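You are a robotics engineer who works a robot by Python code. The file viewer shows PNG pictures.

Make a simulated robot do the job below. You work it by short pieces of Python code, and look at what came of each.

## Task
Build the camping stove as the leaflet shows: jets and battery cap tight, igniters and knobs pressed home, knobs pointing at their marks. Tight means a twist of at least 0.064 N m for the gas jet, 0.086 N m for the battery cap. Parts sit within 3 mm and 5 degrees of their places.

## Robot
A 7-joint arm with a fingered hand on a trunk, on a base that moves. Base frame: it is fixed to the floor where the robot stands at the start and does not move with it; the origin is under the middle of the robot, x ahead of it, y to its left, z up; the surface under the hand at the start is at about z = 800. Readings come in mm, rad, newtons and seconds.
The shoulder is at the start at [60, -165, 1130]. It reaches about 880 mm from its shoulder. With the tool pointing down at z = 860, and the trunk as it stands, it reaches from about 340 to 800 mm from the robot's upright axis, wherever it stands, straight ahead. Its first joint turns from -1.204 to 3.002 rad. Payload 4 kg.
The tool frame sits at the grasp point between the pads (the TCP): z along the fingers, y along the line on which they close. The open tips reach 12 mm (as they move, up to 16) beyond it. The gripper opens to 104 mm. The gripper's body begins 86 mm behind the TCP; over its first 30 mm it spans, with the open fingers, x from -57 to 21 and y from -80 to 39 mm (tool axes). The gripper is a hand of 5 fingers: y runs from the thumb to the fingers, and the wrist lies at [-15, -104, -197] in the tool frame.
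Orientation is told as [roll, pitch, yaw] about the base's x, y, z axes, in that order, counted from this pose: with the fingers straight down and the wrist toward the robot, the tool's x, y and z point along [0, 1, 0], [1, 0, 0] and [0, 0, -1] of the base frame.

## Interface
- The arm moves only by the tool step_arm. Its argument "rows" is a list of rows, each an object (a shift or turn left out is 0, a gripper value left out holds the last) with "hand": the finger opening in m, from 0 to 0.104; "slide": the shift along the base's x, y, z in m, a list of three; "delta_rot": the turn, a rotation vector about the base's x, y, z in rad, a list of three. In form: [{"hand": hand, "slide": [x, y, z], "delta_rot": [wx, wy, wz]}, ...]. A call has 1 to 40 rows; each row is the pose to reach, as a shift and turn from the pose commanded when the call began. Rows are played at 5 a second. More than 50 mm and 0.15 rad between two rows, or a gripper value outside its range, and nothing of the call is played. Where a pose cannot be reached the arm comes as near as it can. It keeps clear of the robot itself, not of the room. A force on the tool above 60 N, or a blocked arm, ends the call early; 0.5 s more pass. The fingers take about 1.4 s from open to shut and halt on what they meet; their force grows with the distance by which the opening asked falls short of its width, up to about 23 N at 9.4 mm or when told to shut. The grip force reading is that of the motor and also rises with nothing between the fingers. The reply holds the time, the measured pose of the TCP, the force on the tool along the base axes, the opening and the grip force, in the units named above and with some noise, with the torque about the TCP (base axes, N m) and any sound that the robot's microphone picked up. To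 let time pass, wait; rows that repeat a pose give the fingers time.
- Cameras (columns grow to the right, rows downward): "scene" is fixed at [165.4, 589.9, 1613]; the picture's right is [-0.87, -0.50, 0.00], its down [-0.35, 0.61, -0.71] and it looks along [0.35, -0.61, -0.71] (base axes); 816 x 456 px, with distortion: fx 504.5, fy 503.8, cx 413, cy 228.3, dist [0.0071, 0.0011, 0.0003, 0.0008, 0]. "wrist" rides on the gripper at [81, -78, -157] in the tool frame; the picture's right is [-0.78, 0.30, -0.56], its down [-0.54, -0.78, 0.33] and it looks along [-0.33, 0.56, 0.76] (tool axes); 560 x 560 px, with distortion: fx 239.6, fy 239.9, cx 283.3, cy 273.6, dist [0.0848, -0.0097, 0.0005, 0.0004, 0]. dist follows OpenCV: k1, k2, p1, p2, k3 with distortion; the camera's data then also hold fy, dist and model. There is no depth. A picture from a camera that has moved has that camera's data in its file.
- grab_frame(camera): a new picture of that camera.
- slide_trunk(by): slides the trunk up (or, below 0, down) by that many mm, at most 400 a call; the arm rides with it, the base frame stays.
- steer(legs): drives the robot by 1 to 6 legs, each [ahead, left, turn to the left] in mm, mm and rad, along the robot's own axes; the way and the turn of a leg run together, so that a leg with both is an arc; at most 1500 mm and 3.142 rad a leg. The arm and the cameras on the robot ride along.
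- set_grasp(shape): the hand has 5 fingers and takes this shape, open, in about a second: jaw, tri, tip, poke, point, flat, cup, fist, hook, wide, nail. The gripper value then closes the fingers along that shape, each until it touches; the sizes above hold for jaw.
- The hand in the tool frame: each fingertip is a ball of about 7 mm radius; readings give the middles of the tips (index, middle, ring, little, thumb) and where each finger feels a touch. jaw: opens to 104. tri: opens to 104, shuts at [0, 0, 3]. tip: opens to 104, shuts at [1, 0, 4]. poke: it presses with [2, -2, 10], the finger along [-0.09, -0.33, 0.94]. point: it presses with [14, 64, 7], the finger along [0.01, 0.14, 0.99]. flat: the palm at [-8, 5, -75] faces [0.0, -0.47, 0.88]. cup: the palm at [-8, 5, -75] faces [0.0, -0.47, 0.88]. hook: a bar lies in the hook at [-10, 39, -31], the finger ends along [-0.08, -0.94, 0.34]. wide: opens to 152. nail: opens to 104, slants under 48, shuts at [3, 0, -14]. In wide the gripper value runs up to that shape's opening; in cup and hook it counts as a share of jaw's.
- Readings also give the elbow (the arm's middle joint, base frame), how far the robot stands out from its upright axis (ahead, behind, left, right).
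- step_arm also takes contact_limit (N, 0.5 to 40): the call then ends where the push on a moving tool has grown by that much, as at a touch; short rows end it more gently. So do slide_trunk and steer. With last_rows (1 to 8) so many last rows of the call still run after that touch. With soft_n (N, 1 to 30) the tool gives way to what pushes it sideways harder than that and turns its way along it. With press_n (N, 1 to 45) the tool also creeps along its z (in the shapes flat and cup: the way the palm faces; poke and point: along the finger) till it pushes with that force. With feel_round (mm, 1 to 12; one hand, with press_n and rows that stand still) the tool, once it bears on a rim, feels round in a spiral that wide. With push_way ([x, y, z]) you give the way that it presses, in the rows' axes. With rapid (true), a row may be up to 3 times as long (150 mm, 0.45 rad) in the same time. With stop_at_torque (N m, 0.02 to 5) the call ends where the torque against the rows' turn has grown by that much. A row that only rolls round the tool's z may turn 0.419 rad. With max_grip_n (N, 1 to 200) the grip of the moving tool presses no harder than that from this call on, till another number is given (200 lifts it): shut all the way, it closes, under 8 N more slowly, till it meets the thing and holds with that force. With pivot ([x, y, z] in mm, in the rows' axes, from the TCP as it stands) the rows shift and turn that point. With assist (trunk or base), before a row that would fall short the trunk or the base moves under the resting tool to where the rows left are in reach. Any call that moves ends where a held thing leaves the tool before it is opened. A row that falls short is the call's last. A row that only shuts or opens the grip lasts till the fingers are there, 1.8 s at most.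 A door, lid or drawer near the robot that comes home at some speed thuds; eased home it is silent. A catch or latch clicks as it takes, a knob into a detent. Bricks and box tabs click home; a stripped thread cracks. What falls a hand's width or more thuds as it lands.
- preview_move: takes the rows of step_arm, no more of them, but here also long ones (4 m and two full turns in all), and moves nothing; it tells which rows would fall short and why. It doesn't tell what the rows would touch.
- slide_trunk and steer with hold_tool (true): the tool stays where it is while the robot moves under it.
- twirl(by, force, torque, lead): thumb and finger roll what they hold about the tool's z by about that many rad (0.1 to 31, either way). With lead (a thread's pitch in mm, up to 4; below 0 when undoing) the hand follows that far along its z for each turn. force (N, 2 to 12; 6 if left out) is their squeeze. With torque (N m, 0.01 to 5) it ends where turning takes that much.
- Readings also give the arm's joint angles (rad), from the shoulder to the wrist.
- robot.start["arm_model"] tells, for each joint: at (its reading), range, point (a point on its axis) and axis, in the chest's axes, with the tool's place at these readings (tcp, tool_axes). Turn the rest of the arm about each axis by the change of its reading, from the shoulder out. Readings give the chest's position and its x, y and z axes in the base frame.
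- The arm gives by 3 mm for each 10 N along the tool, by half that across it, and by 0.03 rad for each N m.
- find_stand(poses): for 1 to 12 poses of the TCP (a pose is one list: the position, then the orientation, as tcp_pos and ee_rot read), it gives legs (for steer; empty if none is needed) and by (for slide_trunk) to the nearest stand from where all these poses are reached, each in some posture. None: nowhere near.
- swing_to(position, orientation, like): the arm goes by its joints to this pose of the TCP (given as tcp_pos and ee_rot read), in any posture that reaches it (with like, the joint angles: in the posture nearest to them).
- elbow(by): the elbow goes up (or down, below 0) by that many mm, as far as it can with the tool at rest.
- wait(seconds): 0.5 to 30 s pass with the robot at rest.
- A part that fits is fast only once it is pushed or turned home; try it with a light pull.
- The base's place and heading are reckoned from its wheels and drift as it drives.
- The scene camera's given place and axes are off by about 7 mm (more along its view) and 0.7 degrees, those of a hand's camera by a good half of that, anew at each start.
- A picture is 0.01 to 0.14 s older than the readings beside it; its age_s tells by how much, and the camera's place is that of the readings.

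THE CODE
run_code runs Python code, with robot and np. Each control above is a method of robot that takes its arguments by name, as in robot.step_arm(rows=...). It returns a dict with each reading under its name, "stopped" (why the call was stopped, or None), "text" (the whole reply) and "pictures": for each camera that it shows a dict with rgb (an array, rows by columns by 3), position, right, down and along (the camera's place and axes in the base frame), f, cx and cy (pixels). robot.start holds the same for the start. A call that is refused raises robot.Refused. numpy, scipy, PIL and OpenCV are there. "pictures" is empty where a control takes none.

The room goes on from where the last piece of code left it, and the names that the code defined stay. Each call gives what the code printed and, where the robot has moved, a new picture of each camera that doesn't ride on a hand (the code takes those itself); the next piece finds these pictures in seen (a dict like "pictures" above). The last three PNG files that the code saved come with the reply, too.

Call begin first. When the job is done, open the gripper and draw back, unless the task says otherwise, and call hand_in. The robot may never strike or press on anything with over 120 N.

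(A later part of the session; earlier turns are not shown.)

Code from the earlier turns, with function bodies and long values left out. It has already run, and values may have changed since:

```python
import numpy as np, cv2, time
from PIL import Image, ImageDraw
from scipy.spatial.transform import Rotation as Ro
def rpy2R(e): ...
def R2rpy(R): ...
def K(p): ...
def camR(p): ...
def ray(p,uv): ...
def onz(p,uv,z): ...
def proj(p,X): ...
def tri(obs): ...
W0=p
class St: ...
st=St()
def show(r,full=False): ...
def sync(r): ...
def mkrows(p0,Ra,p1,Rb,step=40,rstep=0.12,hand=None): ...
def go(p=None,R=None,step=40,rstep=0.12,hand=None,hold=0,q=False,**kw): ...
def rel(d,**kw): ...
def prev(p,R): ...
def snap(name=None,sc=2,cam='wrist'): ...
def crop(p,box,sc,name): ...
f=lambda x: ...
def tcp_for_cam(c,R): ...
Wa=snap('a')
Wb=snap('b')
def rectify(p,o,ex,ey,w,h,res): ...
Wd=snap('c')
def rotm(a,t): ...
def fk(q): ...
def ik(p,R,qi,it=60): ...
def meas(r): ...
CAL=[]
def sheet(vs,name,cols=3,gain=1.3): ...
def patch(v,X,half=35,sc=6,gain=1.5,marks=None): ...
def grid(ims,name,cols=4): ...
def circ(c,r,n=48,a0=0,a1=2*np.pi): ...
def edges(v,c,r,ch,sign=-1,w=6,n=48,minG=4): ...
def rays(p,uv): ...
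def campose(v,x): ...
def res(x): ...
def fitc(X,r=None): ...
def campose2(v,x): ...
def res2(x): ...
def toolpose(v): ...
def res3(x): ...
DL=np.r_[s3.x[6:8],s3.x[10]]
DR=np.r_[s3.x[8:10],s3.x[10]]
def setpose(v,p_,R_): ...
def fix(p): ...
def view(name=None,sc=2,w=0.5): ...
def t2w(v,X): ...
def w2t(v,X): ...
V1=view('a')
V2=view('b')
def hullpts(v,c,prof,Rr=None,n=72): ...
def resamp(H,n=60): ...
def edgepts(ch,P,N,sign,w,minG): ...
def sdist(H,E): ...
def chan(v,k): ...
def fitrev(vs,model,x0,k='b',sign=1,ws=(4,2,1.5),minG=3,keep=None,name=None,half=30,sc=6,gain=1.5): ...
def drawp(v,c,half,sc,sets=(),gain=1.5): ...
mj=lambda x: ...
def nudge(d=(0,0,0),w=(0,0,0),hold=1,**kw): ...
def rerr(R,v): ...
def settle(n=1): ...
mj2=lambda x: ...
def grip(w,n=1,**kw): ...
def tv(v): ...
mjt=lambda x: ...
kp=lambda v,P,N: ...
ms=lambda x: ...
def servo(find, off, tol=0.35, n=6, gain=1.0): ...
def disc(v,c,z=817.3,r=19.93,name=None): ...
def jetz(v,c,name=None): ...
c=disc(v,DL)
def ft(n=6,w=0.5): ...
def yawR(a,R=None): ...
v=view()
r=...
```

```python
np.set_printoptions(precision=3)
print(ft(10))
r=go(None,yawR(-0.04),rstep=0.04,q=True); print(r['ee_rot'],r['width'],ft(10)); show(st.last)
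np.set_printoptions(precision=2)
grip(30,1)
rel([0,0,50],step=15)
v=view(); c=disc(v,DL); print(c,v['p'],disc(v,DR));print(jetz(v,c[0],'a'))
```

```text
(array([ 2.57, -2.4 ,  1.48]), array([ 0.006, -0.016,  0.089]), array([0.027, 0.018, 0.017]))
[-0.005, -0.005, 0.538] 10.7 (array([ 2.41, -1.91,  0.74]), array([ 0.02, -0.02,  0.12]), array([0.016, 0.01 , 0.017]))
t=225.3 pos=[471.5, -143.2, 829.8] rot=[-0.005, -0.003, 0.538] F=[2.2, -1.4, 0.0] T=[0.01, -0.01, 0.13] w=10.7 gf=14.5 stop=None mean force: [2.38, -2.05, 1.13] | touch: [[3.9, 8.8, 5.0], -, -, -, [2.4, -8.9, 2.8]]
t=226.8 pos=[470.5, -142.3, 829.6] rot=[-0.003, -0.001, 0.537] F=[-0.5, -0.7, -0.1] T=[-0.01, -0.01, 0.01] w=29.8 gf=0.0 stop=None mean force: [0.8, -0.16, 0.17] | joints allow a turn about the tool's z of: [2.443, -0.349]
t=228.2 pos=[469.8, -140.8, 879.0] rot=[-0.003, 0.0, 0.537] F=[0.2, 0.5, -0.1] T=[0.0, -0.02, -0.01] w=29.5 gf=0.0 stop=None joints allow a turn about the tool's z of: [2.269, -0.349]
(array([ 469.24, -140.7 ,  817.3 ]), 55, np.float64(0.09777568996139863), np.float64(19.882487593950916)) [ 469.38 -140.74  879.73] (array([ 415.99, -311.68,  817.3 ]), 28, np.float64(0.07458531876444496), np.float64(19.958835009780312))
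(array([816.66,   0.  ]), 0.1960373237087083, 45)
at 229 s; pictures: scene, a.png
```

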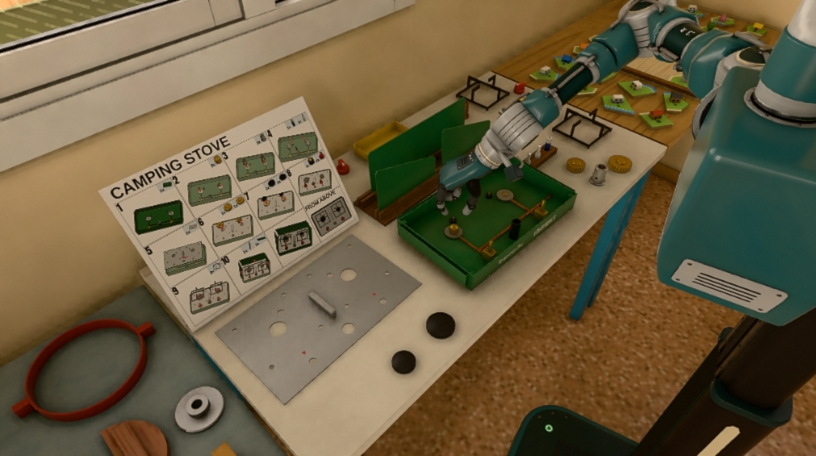

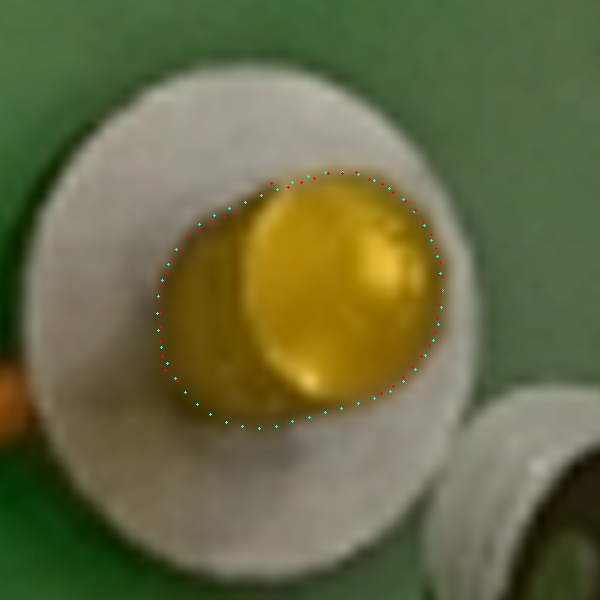

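```python
h2=lambda a: np.array(a)/2-.25
J2,e_=tri([(W0,h2((586,488))),(Wa,h2((664,793))),(CAL[4],(373,195)),(V2,h2((488,218)))]);print(J2,e_)
print('copper',tri([(Wa,h2((706,813))),(V2,h2((556,234))),(CAL[4],(408,196))]))
print('batcap',tri([(Wa,h2((790,1016))),(V2,h2((682,409)))]))
print('knob2',tri([(Wa,h2((834,1013))),(V2,h2((728,399)))]))
print('knob1',tri([(Wb,h2((672,873))),(Wd,h2((482,692)))]))
print('back shield top right',tri([(W0,h2((600,436))),(CAL[4],(396,160)),(V1,h2((848,342)))]))
print('back shield top left',tri([(W0,h2((352,146))),(Wd,h2((466,768))),(Wb,h2((712,909)))]))
rel([0,0,120])
go([520,-500,1010],rpy2R([0,0,-0.6]));print(st.last['joint angles'])
prev([630,-600,960],rpy2R([0,0,-0.9]))
V4=view('a')
```

```text
[ 656.8  -538.36  809.68] [0.5300678934303151, 1.7560949768527834, 0.780399391736238, 1.1721545300976604]
copper (array([ 663.45, -597.23,  821.43]), [1.5010218433348297, 0.9408187406921094, 1.557128503396512])
batcap (array([ 536.74, -733.16,  809.82]), [0.6560208382401842, 0.6477515729521229])
knob2 (array([ 569.97, -809.3 ,  811.23]), [1.1668594576674183, 1.0347527205581664])
knob1 (array([ 818.82, -211.53,  807.76]), [0.2147459599941668, 0.1649442722525932])
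back shield top right (array([ 613.68, -479.22,  935.73]), [0.879835797713817, 1.191953445396021, 0.7243772344676267])
back shield top left (array([ 699.76, -157.25,  931.65]), [1.7553634886310903, 1.2532851456171472, 2.2840081364278957])
t=229.8 pos=[471.9, -141.3, 1001.1] rot=[-0.006, -0.002, 0.536] F=[0.8, -0.2, -0.8] T=[-0.05, 0.04, 0.0] w=29.5 gf=0.1 stop=None joints allow a turn about the tool's z of: [2.269, -3.491]
t=232.5 pos=[517.1, -500.0, 1009.3] rot=[-0.001, 0.001, -0.603] F=[0.1, -0.3, -0.2] T=[0.0, 0.01, 0.03] w=29.5 gf=0.1 stop=None joints allow a turn about the tool's z of: [2.618, -2.443]
[1.52, 1.477, -1.716, 1.71, 0.969, -0.993, 1.063]
every row is in reach
fingertips at the last pose, as now bent (base frame): [[643.0, -617.0, 955.0], [621.0, -603.0, 1007.0], [606.0, -610.0, 1014.0], [597.0, -616.0, 1020.0], [616.0, -582.0, 956.0]]
at 233 s; pictures: scene, a.png
```

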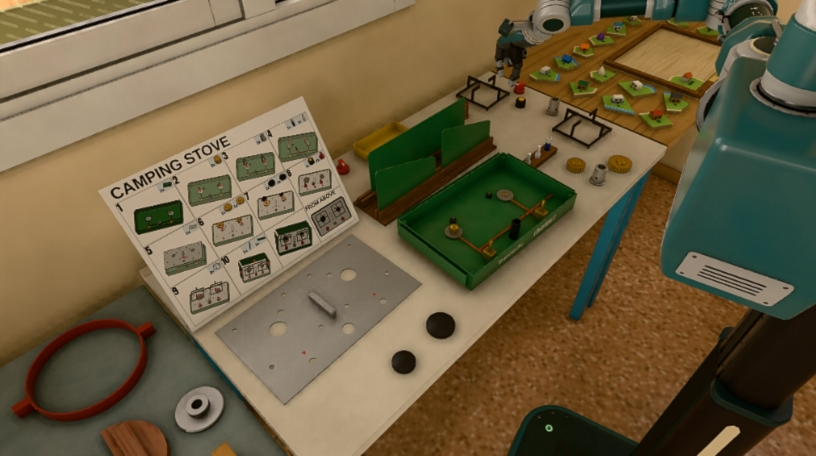

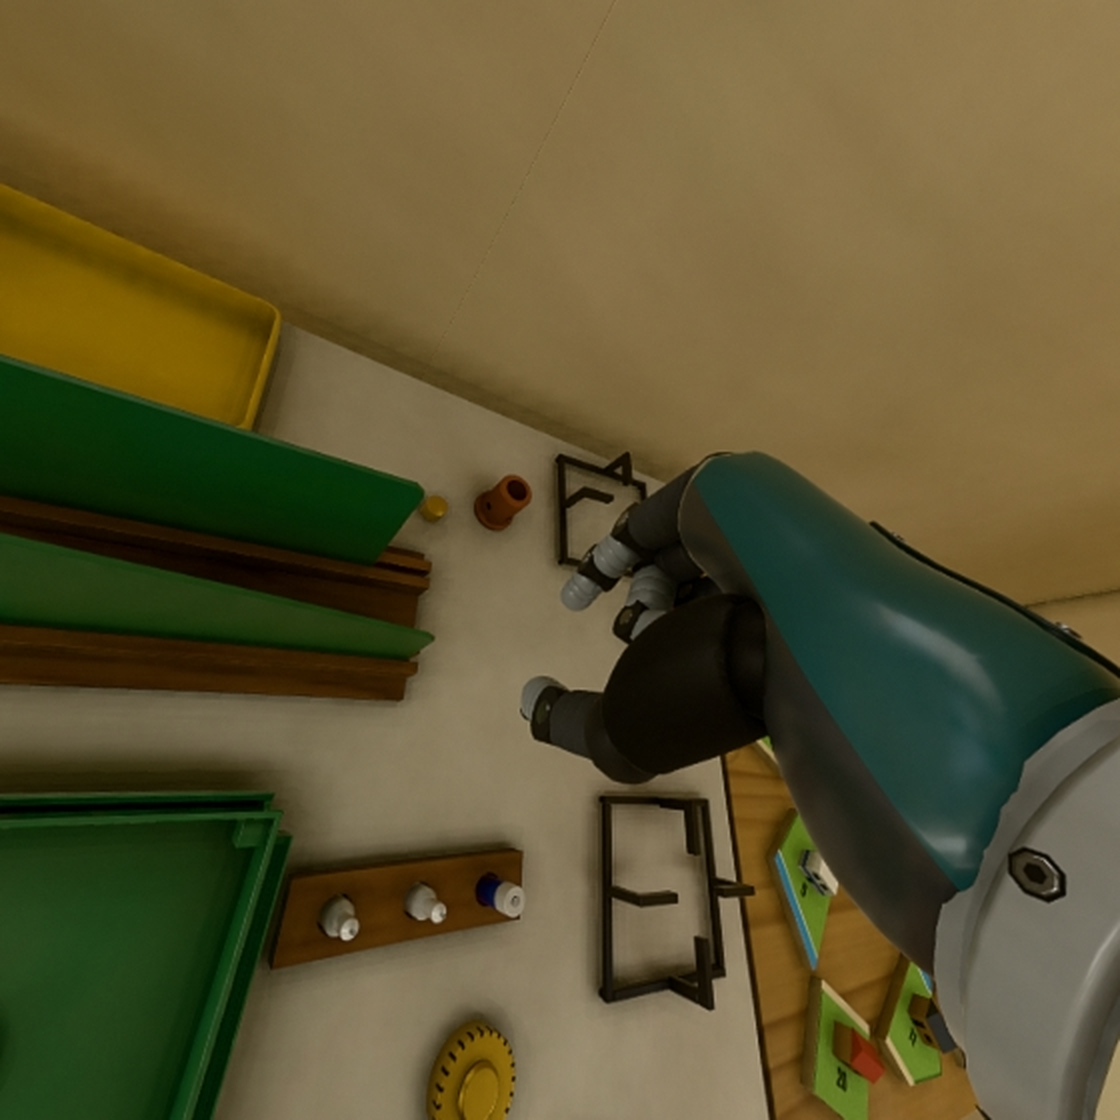

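```python
go([480,-380,1030],rpy2R([0,0,0.0]))
r=robot.steer(legs=[[5,-260,0]]); show(r); sync(r); print(r['robot x, y, heading'],r['stands out'])
V5=view('a'); 
try: print(disc(V5,DR),DR)
except Exception as ex: print(ex)
prev([657,-538,815],rpy2R([0,0,0.65]))
```

```text
t=234.4 pos=[480.3, -380.5, 1027.8] rot=[-0.007, 0.0, -0.001] F=[0.3, 0.0, 0.3] T=[-0.03, -0.01, 0.01] w=29.5 gf=0.1 stop=None joints allow a turn about the tool's z of: [2.443, -3.316]
t=236.6 pos=[482.1, -637.8, 1026.2] rot=[-0.005, 0.0, -0.009] F=[-0.8, -0.3, -0.1] T=[0.02, -0.01, 0.0] w=29.5 gf=0.0 stop=None 
[4.8, -251.7, 0.0] [528.0, 240.0, 240.0, 577.0]
OpenCV(4.12.0) /io/opencv/modules/core/src/matrix_expressions.cpp:24: error: (-5:Bad argument) Matrix operand is an empty matrix. in function 'checkOperandsExist'

every row is in reach
fingertips at the last pose, as now bent (base frame): [[675.0, -523.0, 813.0], [661.0, -545.0, 865.0], [667.0, -560.0, 872.0], [673.0, -569.0, 878.0], [639.0, -550.0, 814.0]]
at 237 s; pictures: scene, a.png
```

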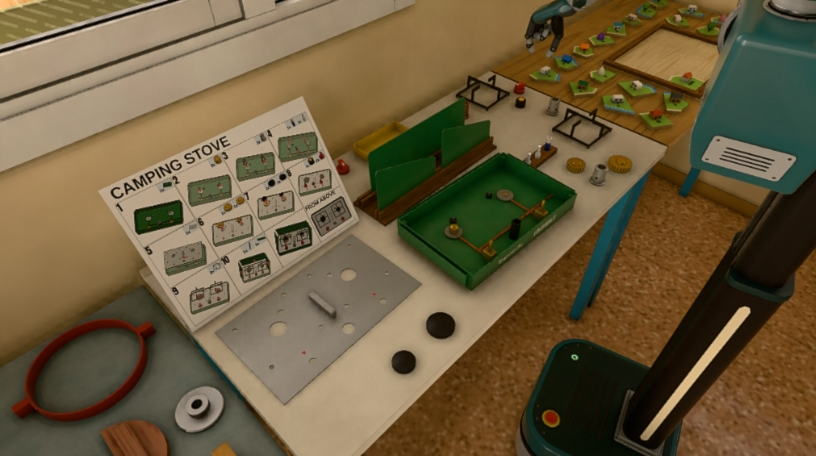

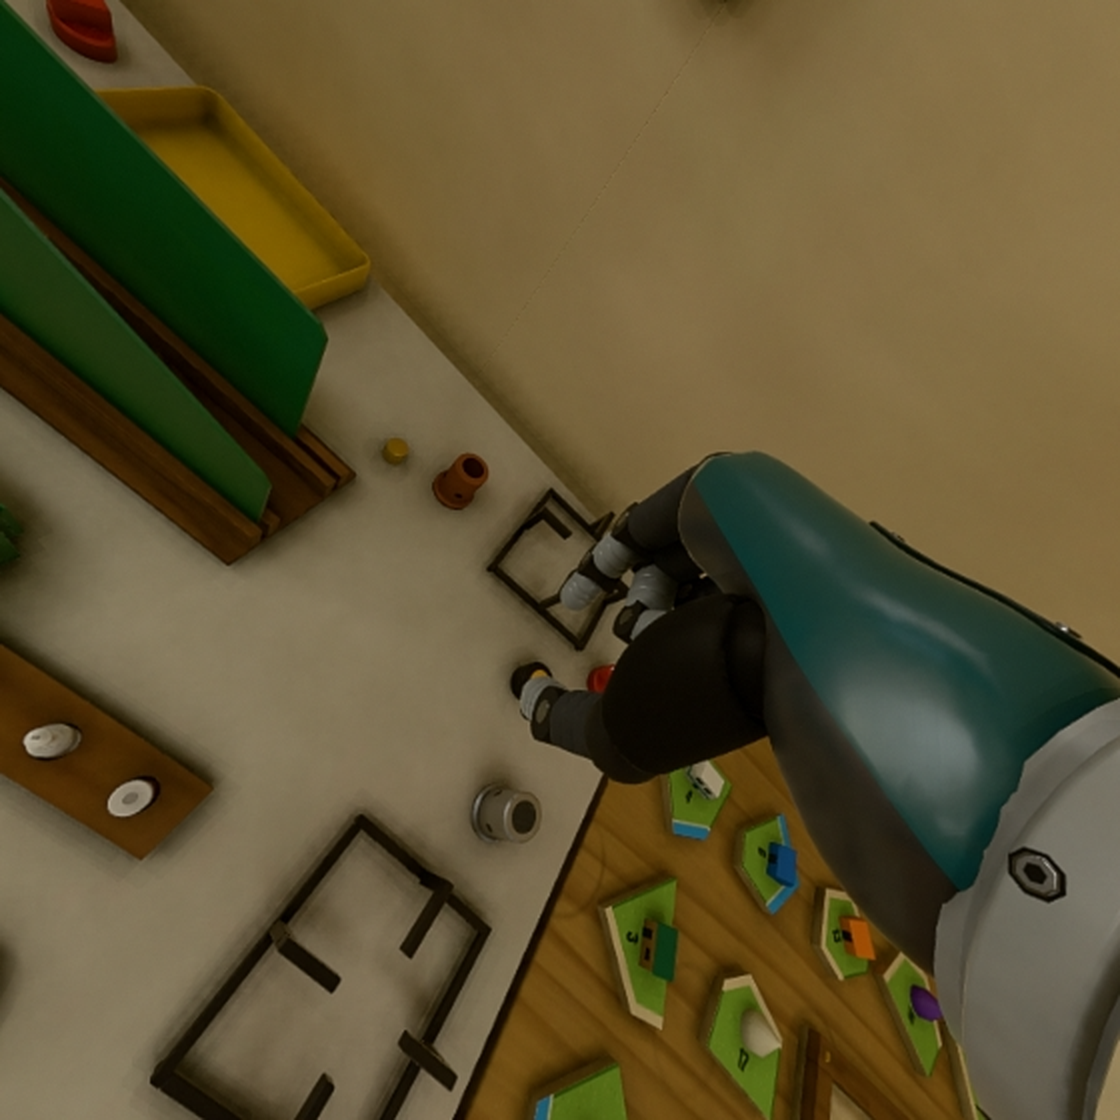

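```python
J2=onz(V5,h2((396,451)),808);print(J2, onz(V5,h2((475,467)),855), onz(V5,h2((326,338)),930))
go([J2[0],J2[1]-10,980],rpy2R([0,0,0.65]),hand=32)
go([J2[0],J2[1],890],step=25); settle()
v=view('b');V6=v
x,m,n_=fitrev([v],mj2,J2[:2],'sat',-1,name='a',half=60,sc=7);print(x,m,v['p'],v['r']['joint angles'])
print('copper top',tri([(V5,h2((475,467))),(V4,h2((517,489)))]))
```

```text
[ 661.96 -540.73  808.  ] [ 660.28 -598.02  855.  ] [ 617.17 -483.05  930.  ]
t=238.8 pos=[666.1, -547.5, 980.0] rot=[0.01, 0.003, 0.649] F=[1.6, 0.2, -0.7] T=[0.01, 0.0, 0.01] w=30.8 gf=0.1 stop=None joints allow a turn about the tool's z of: [2.793, -0.698]
t=240.6 pos=[661.9, -537.5, 890.6] rot=[0.002, 0.001, 0.644] F=[-0.1, -0.1, -0.3] T=[-0.03, 0.0, 0.02] w=30.8 gf=0.1 stop=None joints allow a turn about the tool's z of: [0.175, -0.698]
[ 660.23 -539.01] 0.11977454246132879 [ 663.53 -541.19  889.75] [1.222, 0.852, -1.55, 1.072, 1.876, -0.686, -0.663]
copper top (array([ 666.09, -598.82,  846.07]), [0.5417769453737986, 0.5439019738720567])
at 242 s; pictures: scene, b.png, a.png
```

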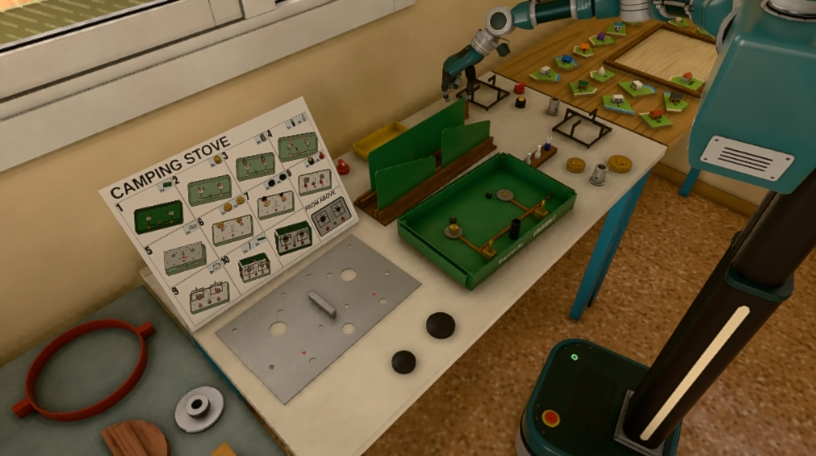

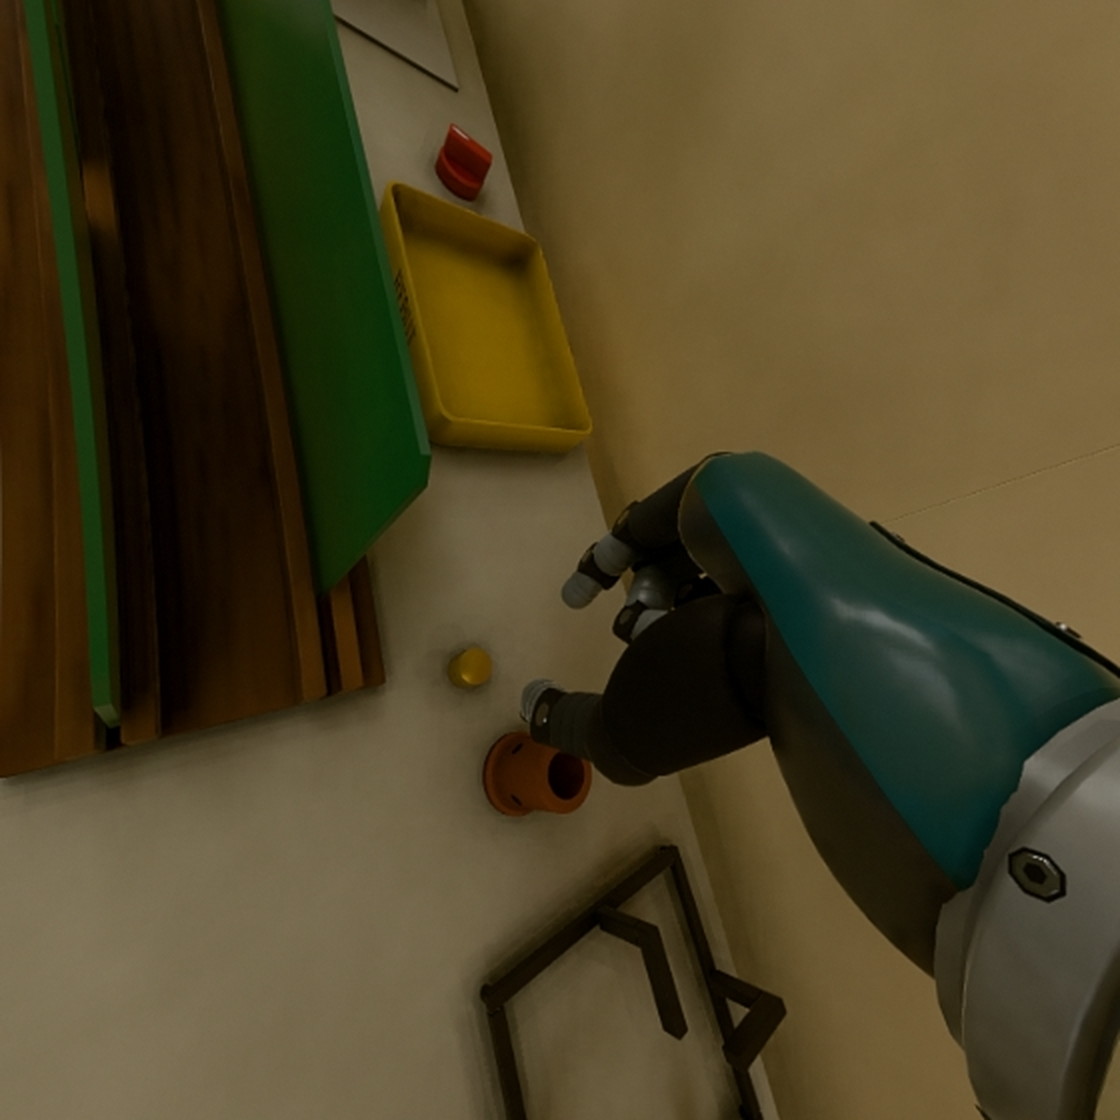

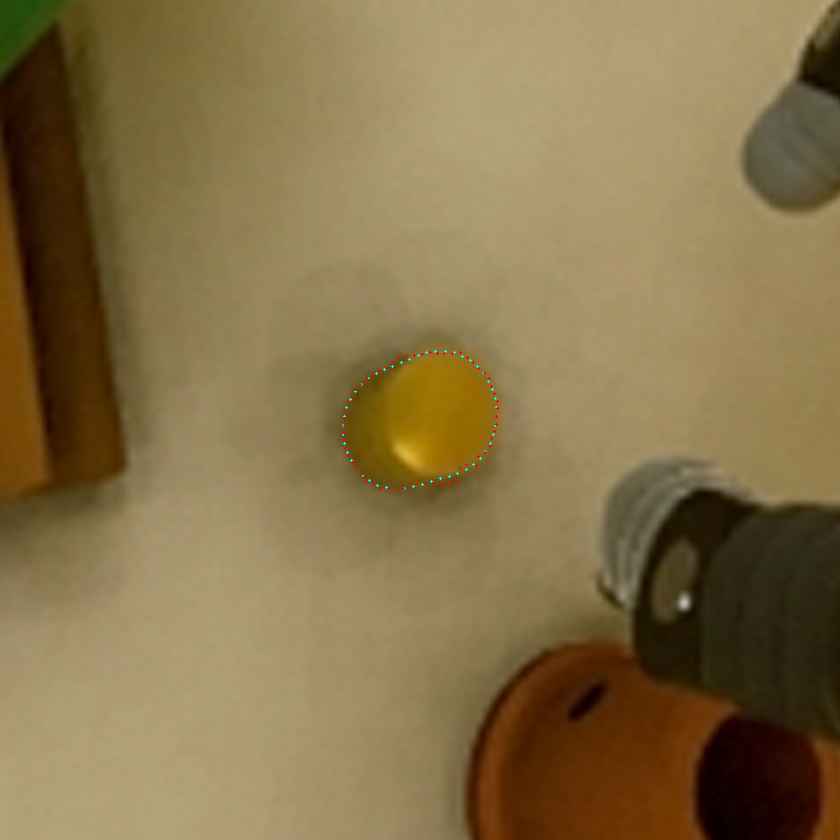

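```python
im=Image.fromarray(np.clip(V6['rgb']*2.2,0,255).astype(np.uint8)).crop((180,120,225,190)).resize((450,700),Image.BICUBIC).rotate(75,expand=True);im.save('c.png')
J2=np.r_[x,800]
nudge(np.r_[st.p[:2]-v['p'][:2],0])
go([J2[0],J2[1],835],step=15,contact_limit=3)
fj=lambda v: np.r_[fitrev([v],mj2,J2[:2],'sat',-1)[0],800.4]
v,e=servo(fj,np.array([0.3,0,14]),tol=0.6,n=4)
dz=st.p[2]-v['p'][2]
go(np.r_[st.p[:2],814.8+dz],step=5,contact_limit=3)
Vp=view(); print(Vp['p'],w2t(Vp,fj(Vp)))
grid([patch(Vp,t2w(Vp,[0,0,4])[0],60,7)],'a',1)
```

```text
t=245.3 pos=[659.8, -541.1, 834.4] rot=[-0.003, 0.001, 0.652] F=[-0.7, -0.5, -0.6] T=[-0.02, 0.01, 0.0] w=30.8 gf=0.1 stop=None joints allow a turn about the tool's z of: [0.175, -0.524]
servo 0 [ 660.12 -538.95  800.4 ] err [0.61 0.97] z 835.0 rot [ 3.53  0.87 -2.52]
servo 1 [ 659.81 -539.23  800.4 ] err [-0.66 -0.11] z 835.1 rot [ 2.94  0.01 -1.67]
servo 2 [ 660.76 -538.93  800.4 ] err [ 0.61 -0.3 ] z 835.4 rot [ 3.05 -0.26 -1.65]
servo 3 [ 660.04 -539.1   800.4 ] err [-0.53 -0.02] z 835.9 rot [ 3.19  0.44 -2.71]
t=250.5 pos=[660.8, -538.0, 813.7] rot=[-0.001, 0.001, 0.652] F=[0.6, 0.2, -1.2] T=[-0.01, 0.01, 0.04] w=30.8 gf=0.1 stop=None joints allow a turn about the tool's z of: [0.175, -0.349]
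[ 660.2  -538.36  815.03] [ 0.27  0.52 14.63]
at 251 s; pictures: scene, c.png, a.png
```

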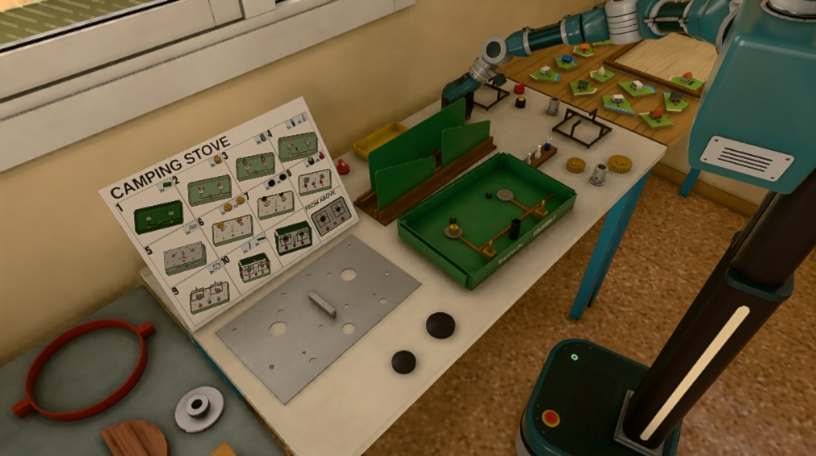

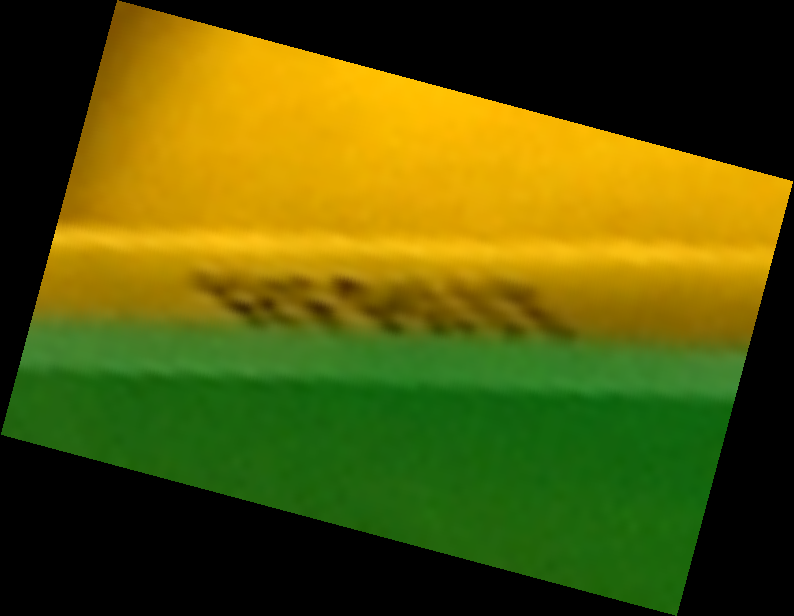

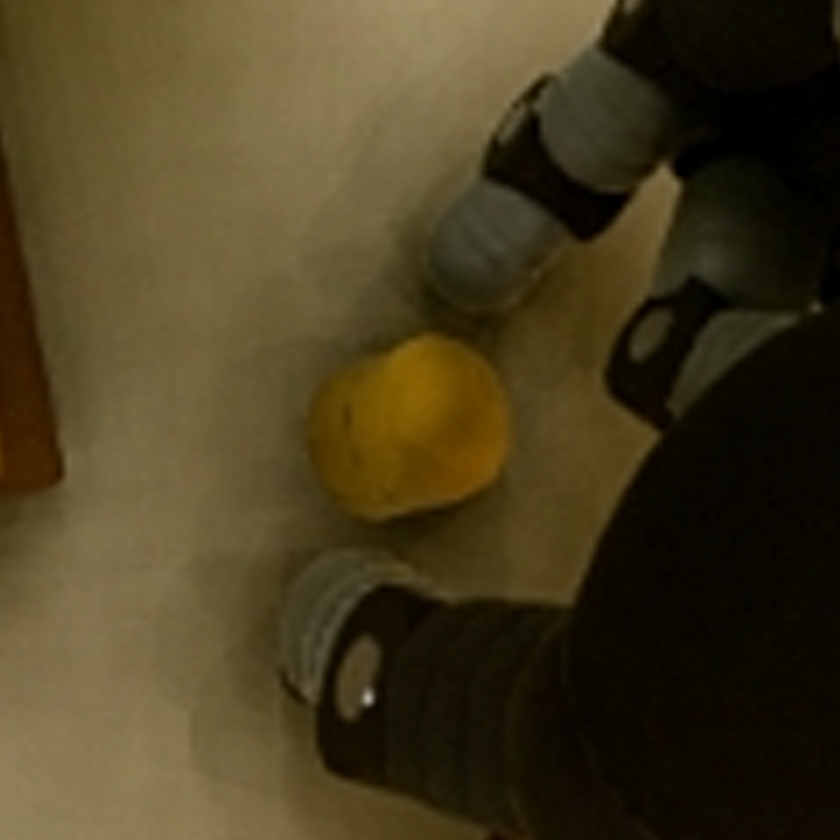

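```python
r=grip(0,2,max_grip_n=8)
rel([0,0,30],step=8)
Vh=view(); o,m,n_=fitrev([tv(Vh)],mjt,[0,0],'sat',-1,keep=kp,name='b',half=25,sc=12);print(o,m)
rel([0,-10,140])
go([480,-480,980],rpy2R([0,0,0.65]))
go([420,-315,950],rpy2R([0,0,0.9]))
go([420,-315,885],step=25); settle(); print(st.last['joint angles'])
v=view('a'); DR1=disc(v,DR+[3,-1,0])[0]; DR1=disc(v,DR1)[0]; DL1=disc(v,DL+DR1-DR)[0]; print(DR1,DL1,disc(v,DR1))
```

```text
t=252.7 pos=[660.2, -539.3, 814.9] rot=[-0.003, 0.001, 0.652] F=[0.1, 0.3, 0.8] T=[0.01, -0.02, -0.01] w=14.1 gf=8.0 stop=None mean force: [-0.03, 0.09, -0.1] | touch: [[1.1, 7.5, 4.8], -, -, -, [-0.1, -9.8, 3.3]] | joints allow a turn about the tool's z of: [0.175, -0.349]
t=254.0 pos=[661.5, -538.5, 843.9] rot=[-0.003, 0.001, 0.652] F=[-1.1, -0.5, -0.3] T=[0.0, 0.0, 0.0] w=13.0 gf=7.9 stop=None touch: [[0.3, 8.8, 4.1], -, -, -, [0.3, -9.6, 3.1]] | joints allow a turn about the tool's z of: [0.175, -0.524]
[-0.3  -1.28] 0.21512659677722468
t=255.9 pos=[661.5, -550.5, 982.2] rot=[-0.003, 0.001, 0.652] F=[0.4, -0.6, -0.3] T=[-0.01, 0.01, -0.02] w=13.0 gf=8.0 stop=None touch: [[0.8, 8.2, 4.3], -, -, -, [0.6, -9.9, 2.2]] | joints allow a turn about the tool's z of: [2.793, -0.873]
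t=257.5 pos=[480.7, -480.5, 979.8] rot=[-0.002, 0.001, 0.651] F=[1.0, 0.0, -0.1] T=[-0.01, -0.02, -0.02] w=13.0 gf=8.3 stop=None touch: [[1.6, 8.9, 4.1], -, -, -, [0.0, -9.7, 2.1]] | joints allow a turn about the tool's z of: [2.618, -3.142]
t=259.4 pos=[417.9, -312.4, 950.7] rot=[-0.003, -0.001, 0.901] F=[0.1, 0.0, 0.3] T=[-0.01, 0.01, -0.01] w=13.0 gf=8.6 stop=None touch: [[1.3, 8.0, 3.6], -, -, -, [0.2, -10.3, 3.2]] | joints allow a turn about the tool's z of: [2.269, -3.491]
t=261.2 pos=[420.3, -316.1, 887.4] rot=[-0.003, -0.001, 0.901] F=[-0.3, -0.4, -0.3] T=[0.04, 0.0, 0.0] w=13.0 gf=8.0 stop=None touch: [[0.8, 7.9, 4.3], -, -, -, [0.6, -9.8, 3.5]] | joints allow a turn about the tool's z of: [1.571, -0.349]
[1.155, 0.96, -1.749, 2.117, 0.74, -0.684, 0.545]
[ 418.35 -313.24  817.3 ] [ 471.69 -141.38  817.3 ] (array([ 418.35, -313.24,  817.3 ]), 61, np.float64(0.09035024376224499), np.float64(19.953025622093545))
at 263 s; pictures: scene, b.png, a.png
```

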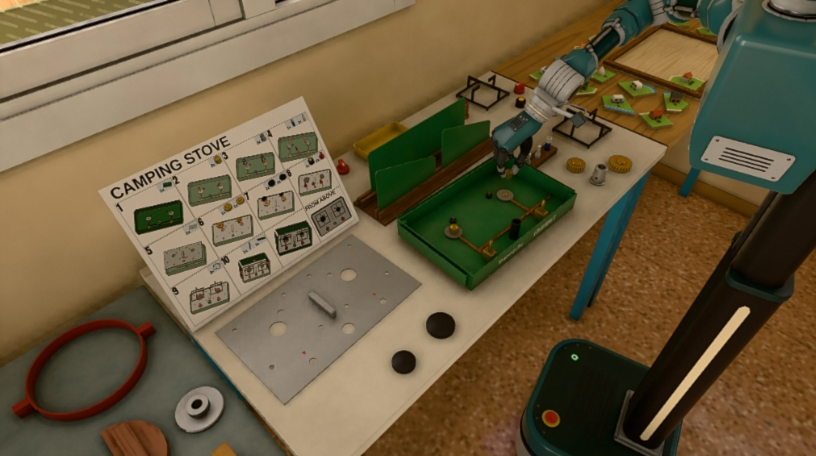

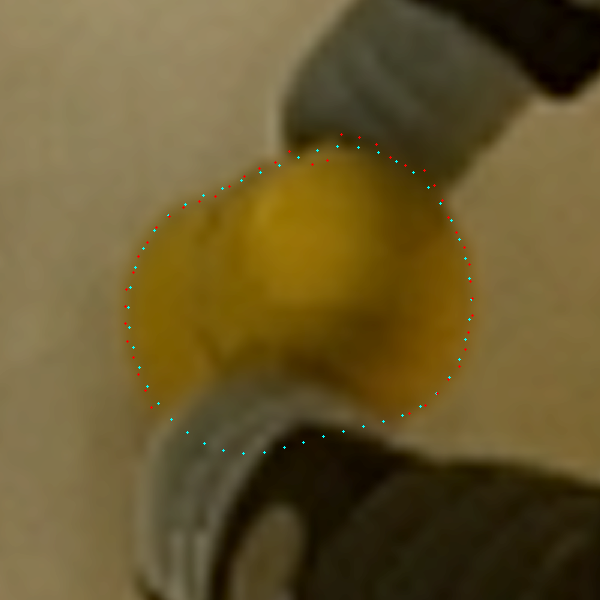

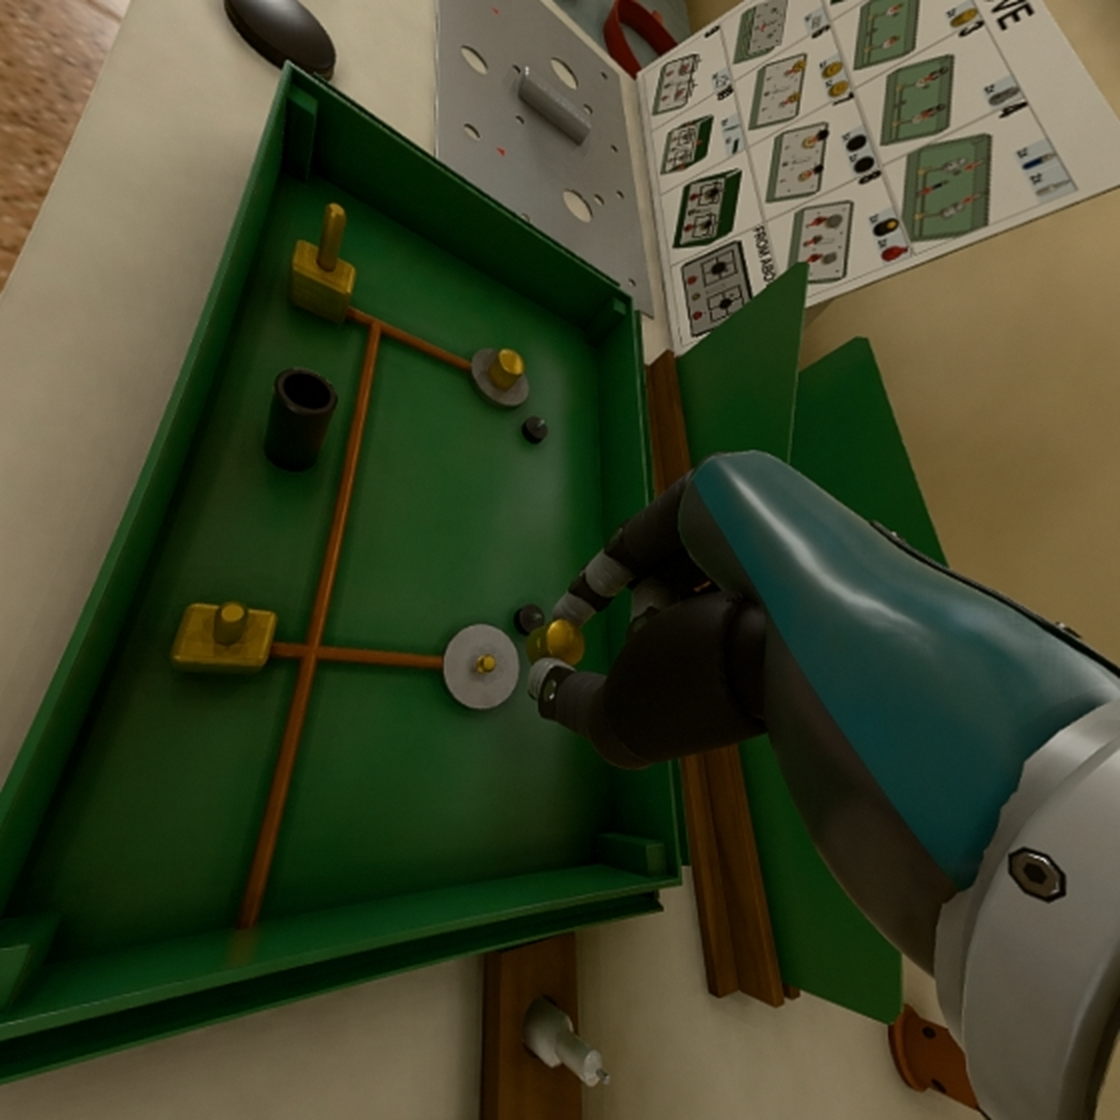

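```python
o,m,n_=fitrev([tv(v)],mjt,[0,0],'sat',-1,keep=kp);print(o,m)
OFF=np.array([-0.3,-1.0,14.3])
P=DR1[:2]-(st.R@OFF)[:2]
go([P[0],P[1],843],step=12,contact_limit=3)
v,e=servo(lambda v: disc(v,DR1)[0],OFF,tol=0.5,n=5)
r=rel([0,0,-14],step=1.2,contact_limit=2.5)
v=view(); c=disc(v,DR1,name='a'); print(c,v['p'],w2t(v,c[0]),v['r']['ft_force'],v['r']['torque'])
```

```text
[ 0.41 -0.7 ] 0.29605049286919893
t=264.8 pos=[418.9, -313.3, 842.2] rot=[-0.001, -0.001, 0.901] F=[0.9, 0.2, -0.5] T=[0.01, -0.01, -0.01] w=13.0 gf=8.2 stop=None touch: [[0.7, 8.3, 3.9], -, -, -, [0.1, -9.7, 3.2]] | joints allow a turn about the tool's z of: [1.745, -0.349]
servo 0 [ 417.69 -314.66  817.3 ] err [-1.06 -0.97] z 842.7 rot [ 1.26  1.74 -2.31]
servo 1 [ 418.21 -313.19  817.3 ] err [0.58 0.31] z 843.0 rot [ 1.24  3.1  -1.37]
servo 2 [ 418.14 -313.65  817.3 ] err [0.35 0.44] z 843.0 rot [ 1.21  3.16 -1.45]
servo 3 [ 417.4  -313.81  817.3 ] err [-1.73 -0.23] z 841.0 rot [ 2.13  2.5  -1.28]
servo 4 [ 418.63 -315.03  817.3 ] err [0.64 0.21] z 842.8 rot [ 1.23  2.16 -1.41]
t=271.3 pos=[418.3, -313.4, 835.0] rot=[-0.001, -0.003, 0.901] F=[0.1, 2.3, -2.4] T=[0.01, -0.02, -0.01] w=12.0 gf=8.1 stop=stopped in row 7: the force on the tool changed by as much as was asked; the commanded pose now lies on the row's line, as far along as the tool got touch: [[-0.8, 7.7, 4.3], -, -, -, [0.6, -9.0, 2.5]] | joints allow a turn about the tool's z of: [1.745, -0.349] | stopped in row 7: the force on the tool changed by as much as was asked; the commanded pose now lies on the row's line, as far along as the tool got
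(array([ 418.09, -314.12,  817.3 ]), 34, np.float64(0.055150875770175745), np.float64(19.980668570383862)) [ 418.31 -312.72  834.64] [-0.68 -1.28 17.34] [0.7, 1.9, -0.5] [-0.01, -0.01, 0.01]
at 272 s; pictures: scene, a.png
```

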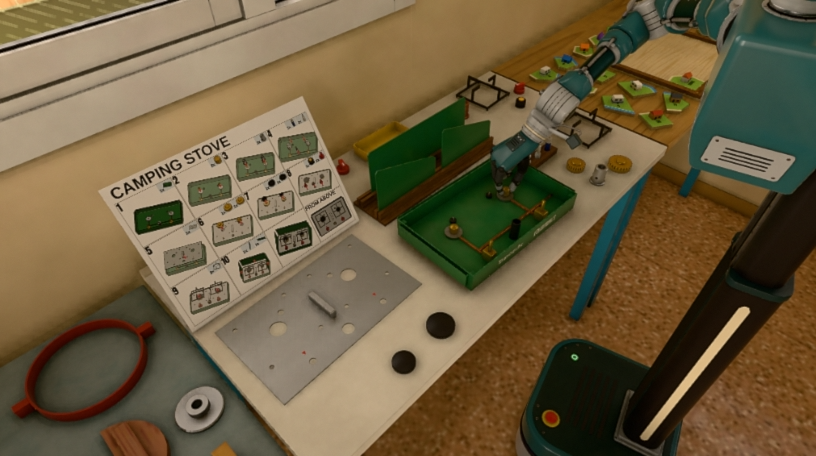

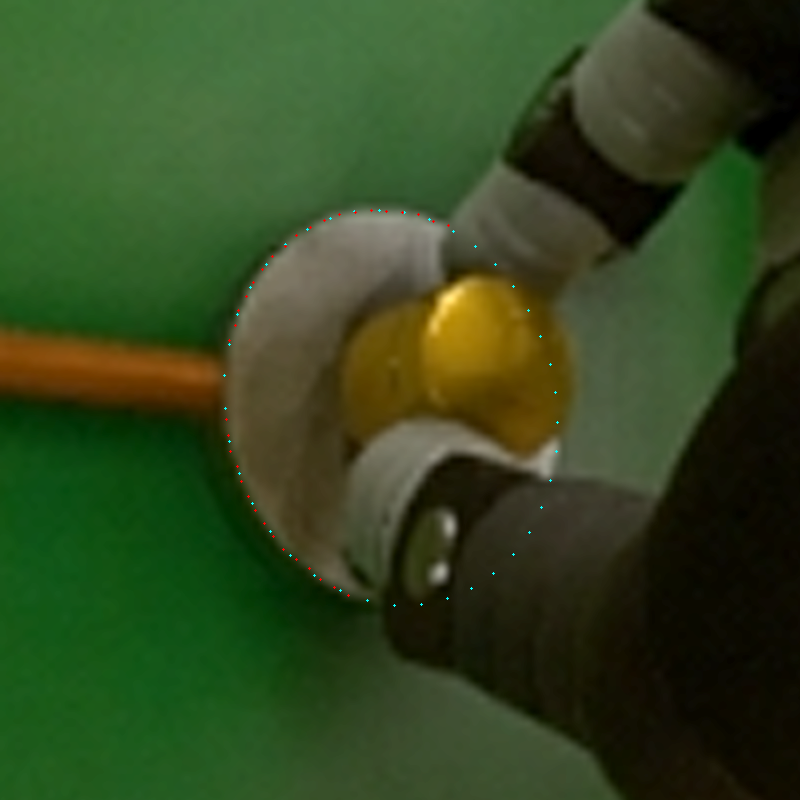

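```python
print(jetz(v,c[0]))
nudge([0.2,0.5,-0.8])
r=robot.twirl(by=16,force=8,lead=0.8); show(r); sync(r)
v=view(); c=disc(v,DR1,name='a'); print(c,v['p'],w2t(v,c[0]),v['r']['ft_force'],v['r']['torque']);print(jetz(v,c[0]))
```

```text
(array([821.2,   0. ]), 0.4618492305867221, 39)
t=320.0 pos=[419.5, -304.8, 832.0] rot=[0.0, -0.002, -0.457] F=[-0.1, -0.4, -0.6] T=[-0.02, 0.02, 0.0] w=19.0 gf=0.0 stop=None mean force: [2.2, 1.81, -0.07] | fingers rolled: 16.005 | strokes: 20
(array([ 417.91, -313.34,  817.3 ]), 27, np.float64(0.06680390449736606), np.float64(20.240417133265197)) [ 420.31 -305.22  832.29] [-8.36  1.41 14.98] [0.9, -0.6, -0.4] [0.02, 0.02, 0.03]
(array([816.41,   0.  ]), 0.4871691641986331, 43)
at 321 s; pictures: scene, a.png
```

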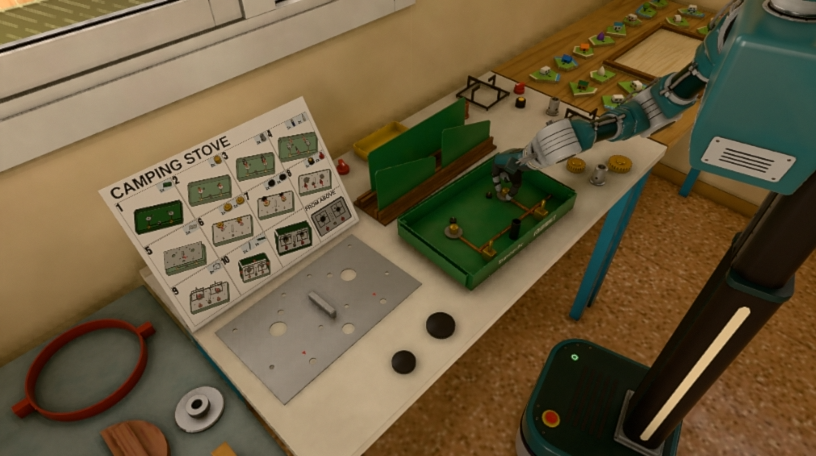

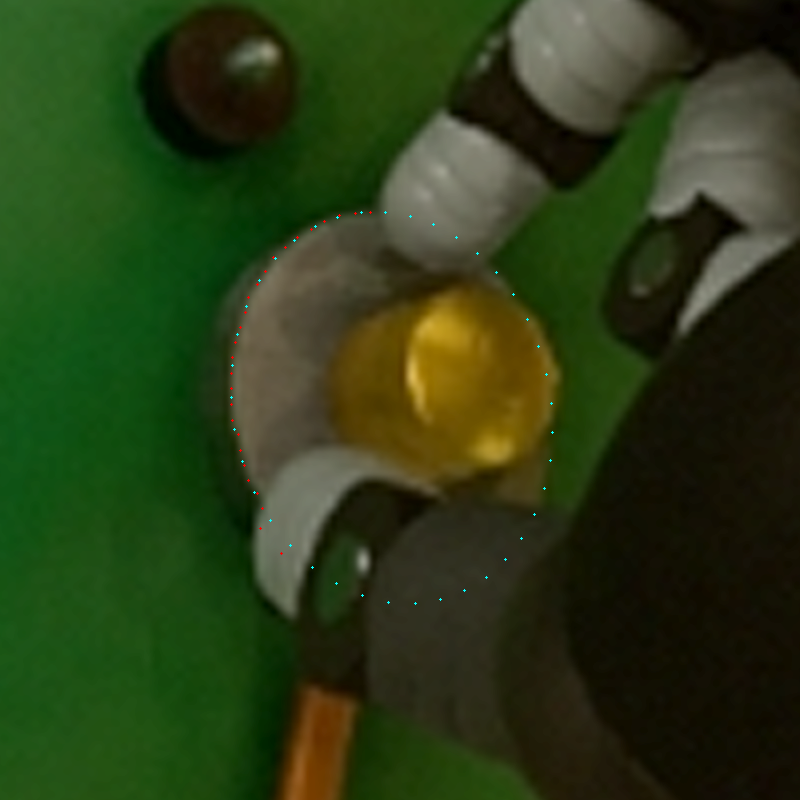

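```python
print(r['text'][-300:])
grip(30)
rel([0,0,18],step=8)
go([418,-313.5,850],rpy2R([0,0,0.8])); settle()
v,e=servo(lambda v: disc(v,DR1)[0],np.array([0.,0,14]),tol=0.5,n=3)
go(np.r_[st.p[:2],831.3+st.p[2]-v['p'][2]],step=5,contact_limit=3)
v,e=servo(lambda v: disc(v,DR1)[0],np.array([0.,0,14]),tol=0.6,n=3)
def tighten(T,da=0.08,nmax=10,n=4):
    np.set_printoptions(precision=3)
    for i in range(nmax):
        r=go(None,yawR(-da),rstep=0.04,q=True); F,Tq,_=ft(n)
        tl=[l for l in st.last['text'].split('\n') if l.startswith(('touch','sound','heard'))]
        print(r['ee_rot'][2],r['width'],F,Tq[2],tl,[l for l in r['text'].split('\n') if 'sound' in l])
        if Tq[2]>T or r['stopped'] or np.linalg.norm(F)>9: break
    np.set_printoptions(precision=2)
    return Tq[2]
grip(0,2,max_grip_n=14)
tighten(0.095)
```

```text
55.9, 987.5]
trunk travel left (down, up): [-770.0, 140.0]
robot x, y, heading: [1.8, -252.1, -0.007]
stands out: [460.0, 240.0, 240.0, 380.0]
chest position: [6.4, -254.4, 1274.6]
chest axes: [[1.0, -0.0057, -0.0016], [0.0057, 1.0, 0.0019], [0.0016, -0.0019, 1.0]]
fingers rolled: 16.005
strokes: 20
t=321.3 pos=[419.6, -304.9, 832.0] rot=[0.0, -0.002, -0.457] F=[0.3, 0.0, -0.3] T=[0.03, 0.03, -0.02] w=26.7 gf=0.1 stop=None mean force: [0.16, 0.12, -0.07] | joints allow a turn about the tool's z of: [0.873, -4.887]
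t=322.3 pos=[419.6, -306.5, 849.9] rot=[0.0, -0.004, -0.457] F=[0.3, 0.1, 0.2] T=[0.0, 0.04, 0.02] w=26.7 gf=0.1 stop=None joints allow a turn about the tool's z of: [0.349, -4.887]
t=324.9 pos=[418.3, -313.7, 849.9] rot=[-0.003, 0.001, 0.795] F=[0.6, -0.1, -0.6] T=[0.0, 0.0, 0.03] w=26.8 gf=0.1 stop=None joints allow a turn about the tool's z of: [1.571, -3.665]
servo 0 [ 418.52 -314.56  817.3 ] err [ 0.   -0.16] z 849.6 rot [-3.01 -1.72 -4.43]
t=327.6 pos=[418.9, -314.0, 829.9] rot=[0.004, 0.0, 0.806] F=[0.3, 0.5, -0.6] T=[-0.01, 0.03, -0.01] w=26.8 gf=0.0 stop=None joints allow a turn about the tool's z of: [2.094, -3.665]
servo 0 [ 418.34 -314.29  817.3 ] err [-0.96 -0.69] z 830.5 rot [-2.15 -2.41 -5.89]
servo 1 [ 418.01 -313.97  817.3 ] err [-0.46 -0.11] z 830.1 rot [-1.92 -2.77 -5.34]
t=330.6 pos=[419.0, -314.3, 829.7] rot=[0.001, -0.001, 0.805] F=[1.2, 0.6, -0.3] T=[0.05, -0.03, 0.02] w=12.7 gf=14.5 stop=None mean force: [0.91, 0.04, 0.23] | touch: [[1.5, 9.6, 4.3], -, -, -, [1.1, -7.7, 2.7]] | joints allow a turn about the tool's z of: [2.094, -3.665]
0.728 13.2 [3.05 0.9  0.25] 0.0575 ['touch: [[0.1, 9.8, 4.0], -, -, -, [0.2, -7.5, 3.0]]'] []
0.643 12.8 [2.95  1.425 0.025] 0.07 ['touch: [[0.5, 9.3, 4.1], -, -, -, [0.9, -7.8, 3.7]]'] []
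0.567 13.1 [ 1.825  1.6   -0.3  ] 0.0875 ['touch: [[0.9, 9.5, 4.1], -, -, -, [0.3, -7.9, 1.7]]'] []
0.493 13.1 [ 2.4  1.5 -0.2] 0.08249999999999999 ['touch: [[1.2, 9.6, 4.8], -, -, -, [0.1, -8.3, 2.4]]'] []
0.411 12.9 [2.55 4.3  0.15] 0.055 ['touch: [[0.0, 9.3, 4.5], -, -, -, [4.3, -5.3, 2.6]]'] []
0.327 11.0 [-0.825 12.275 -0.175] 0.0325 ['touch: [[0.9, 5.7, 2.7], -, -, -, [0.0, -5.7, 1.4]]'] []
at 347 s; pictures: scene
```

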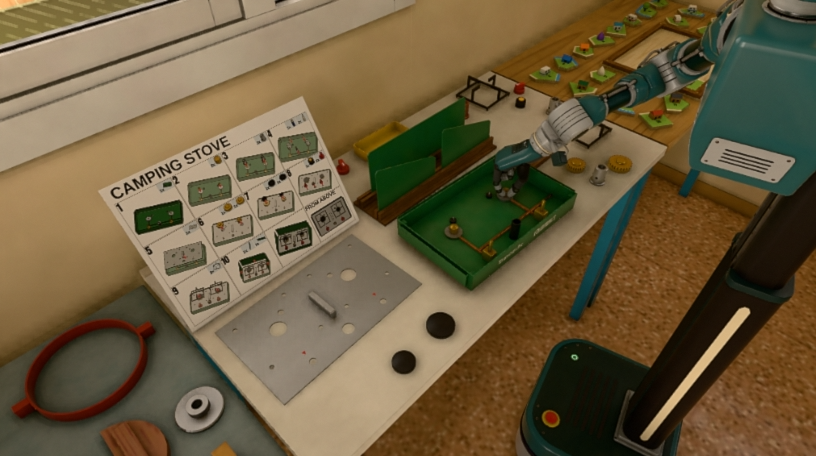

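```python
v=view(); grid([patch(v,t2w(v,[0,0,4])[0],50,7)],'b',1)
grip(30)
rel([0,0,25],step=8)
v=view('a'); c=disc(v,DR1); print(c,disc(v,DL1),v['p'],jetz(v,c[0]))
```

```text
t=349.7 pos=[414.1, -309.6, 831.4] rot=[0.017, -0.003, 0.329] F=[-0.2, 0.4, -0.4] T=[0.02, 0.01, 0.0] w=31.1 gf=0.0 stop=None mean force: [-1.61, 3.41, 0.07] | joints allow a turn about the tool's z of: [1.745, -4.189]
t=350.9 pos=[418.7, -314.2, 855.1] rot=[0.008, -0.002, 0.329] F=[-0.5, -0.2, -0.8] T=[0.01, 0.02, -0.03] w=31.0 gf=0.0 stop=None joints allow a turn about the tool's z of: [1.571, -4.189]
(array([ 418.1, -313.7,  817.3]), 50, np.float64(0.10631888261511158), np.float64(19.863876642762385)) (array([ 471.46, -142.53,  817.3 ]), 60, np.float64(0.14012762012664481), np.float64(19.883467438595453)) [ 417.63 -313.49  855.38] (array([816.81,   0.  ]), 0.20769449150722608, 44)
at 351 s; pictures: scene, b.png, a.png
```

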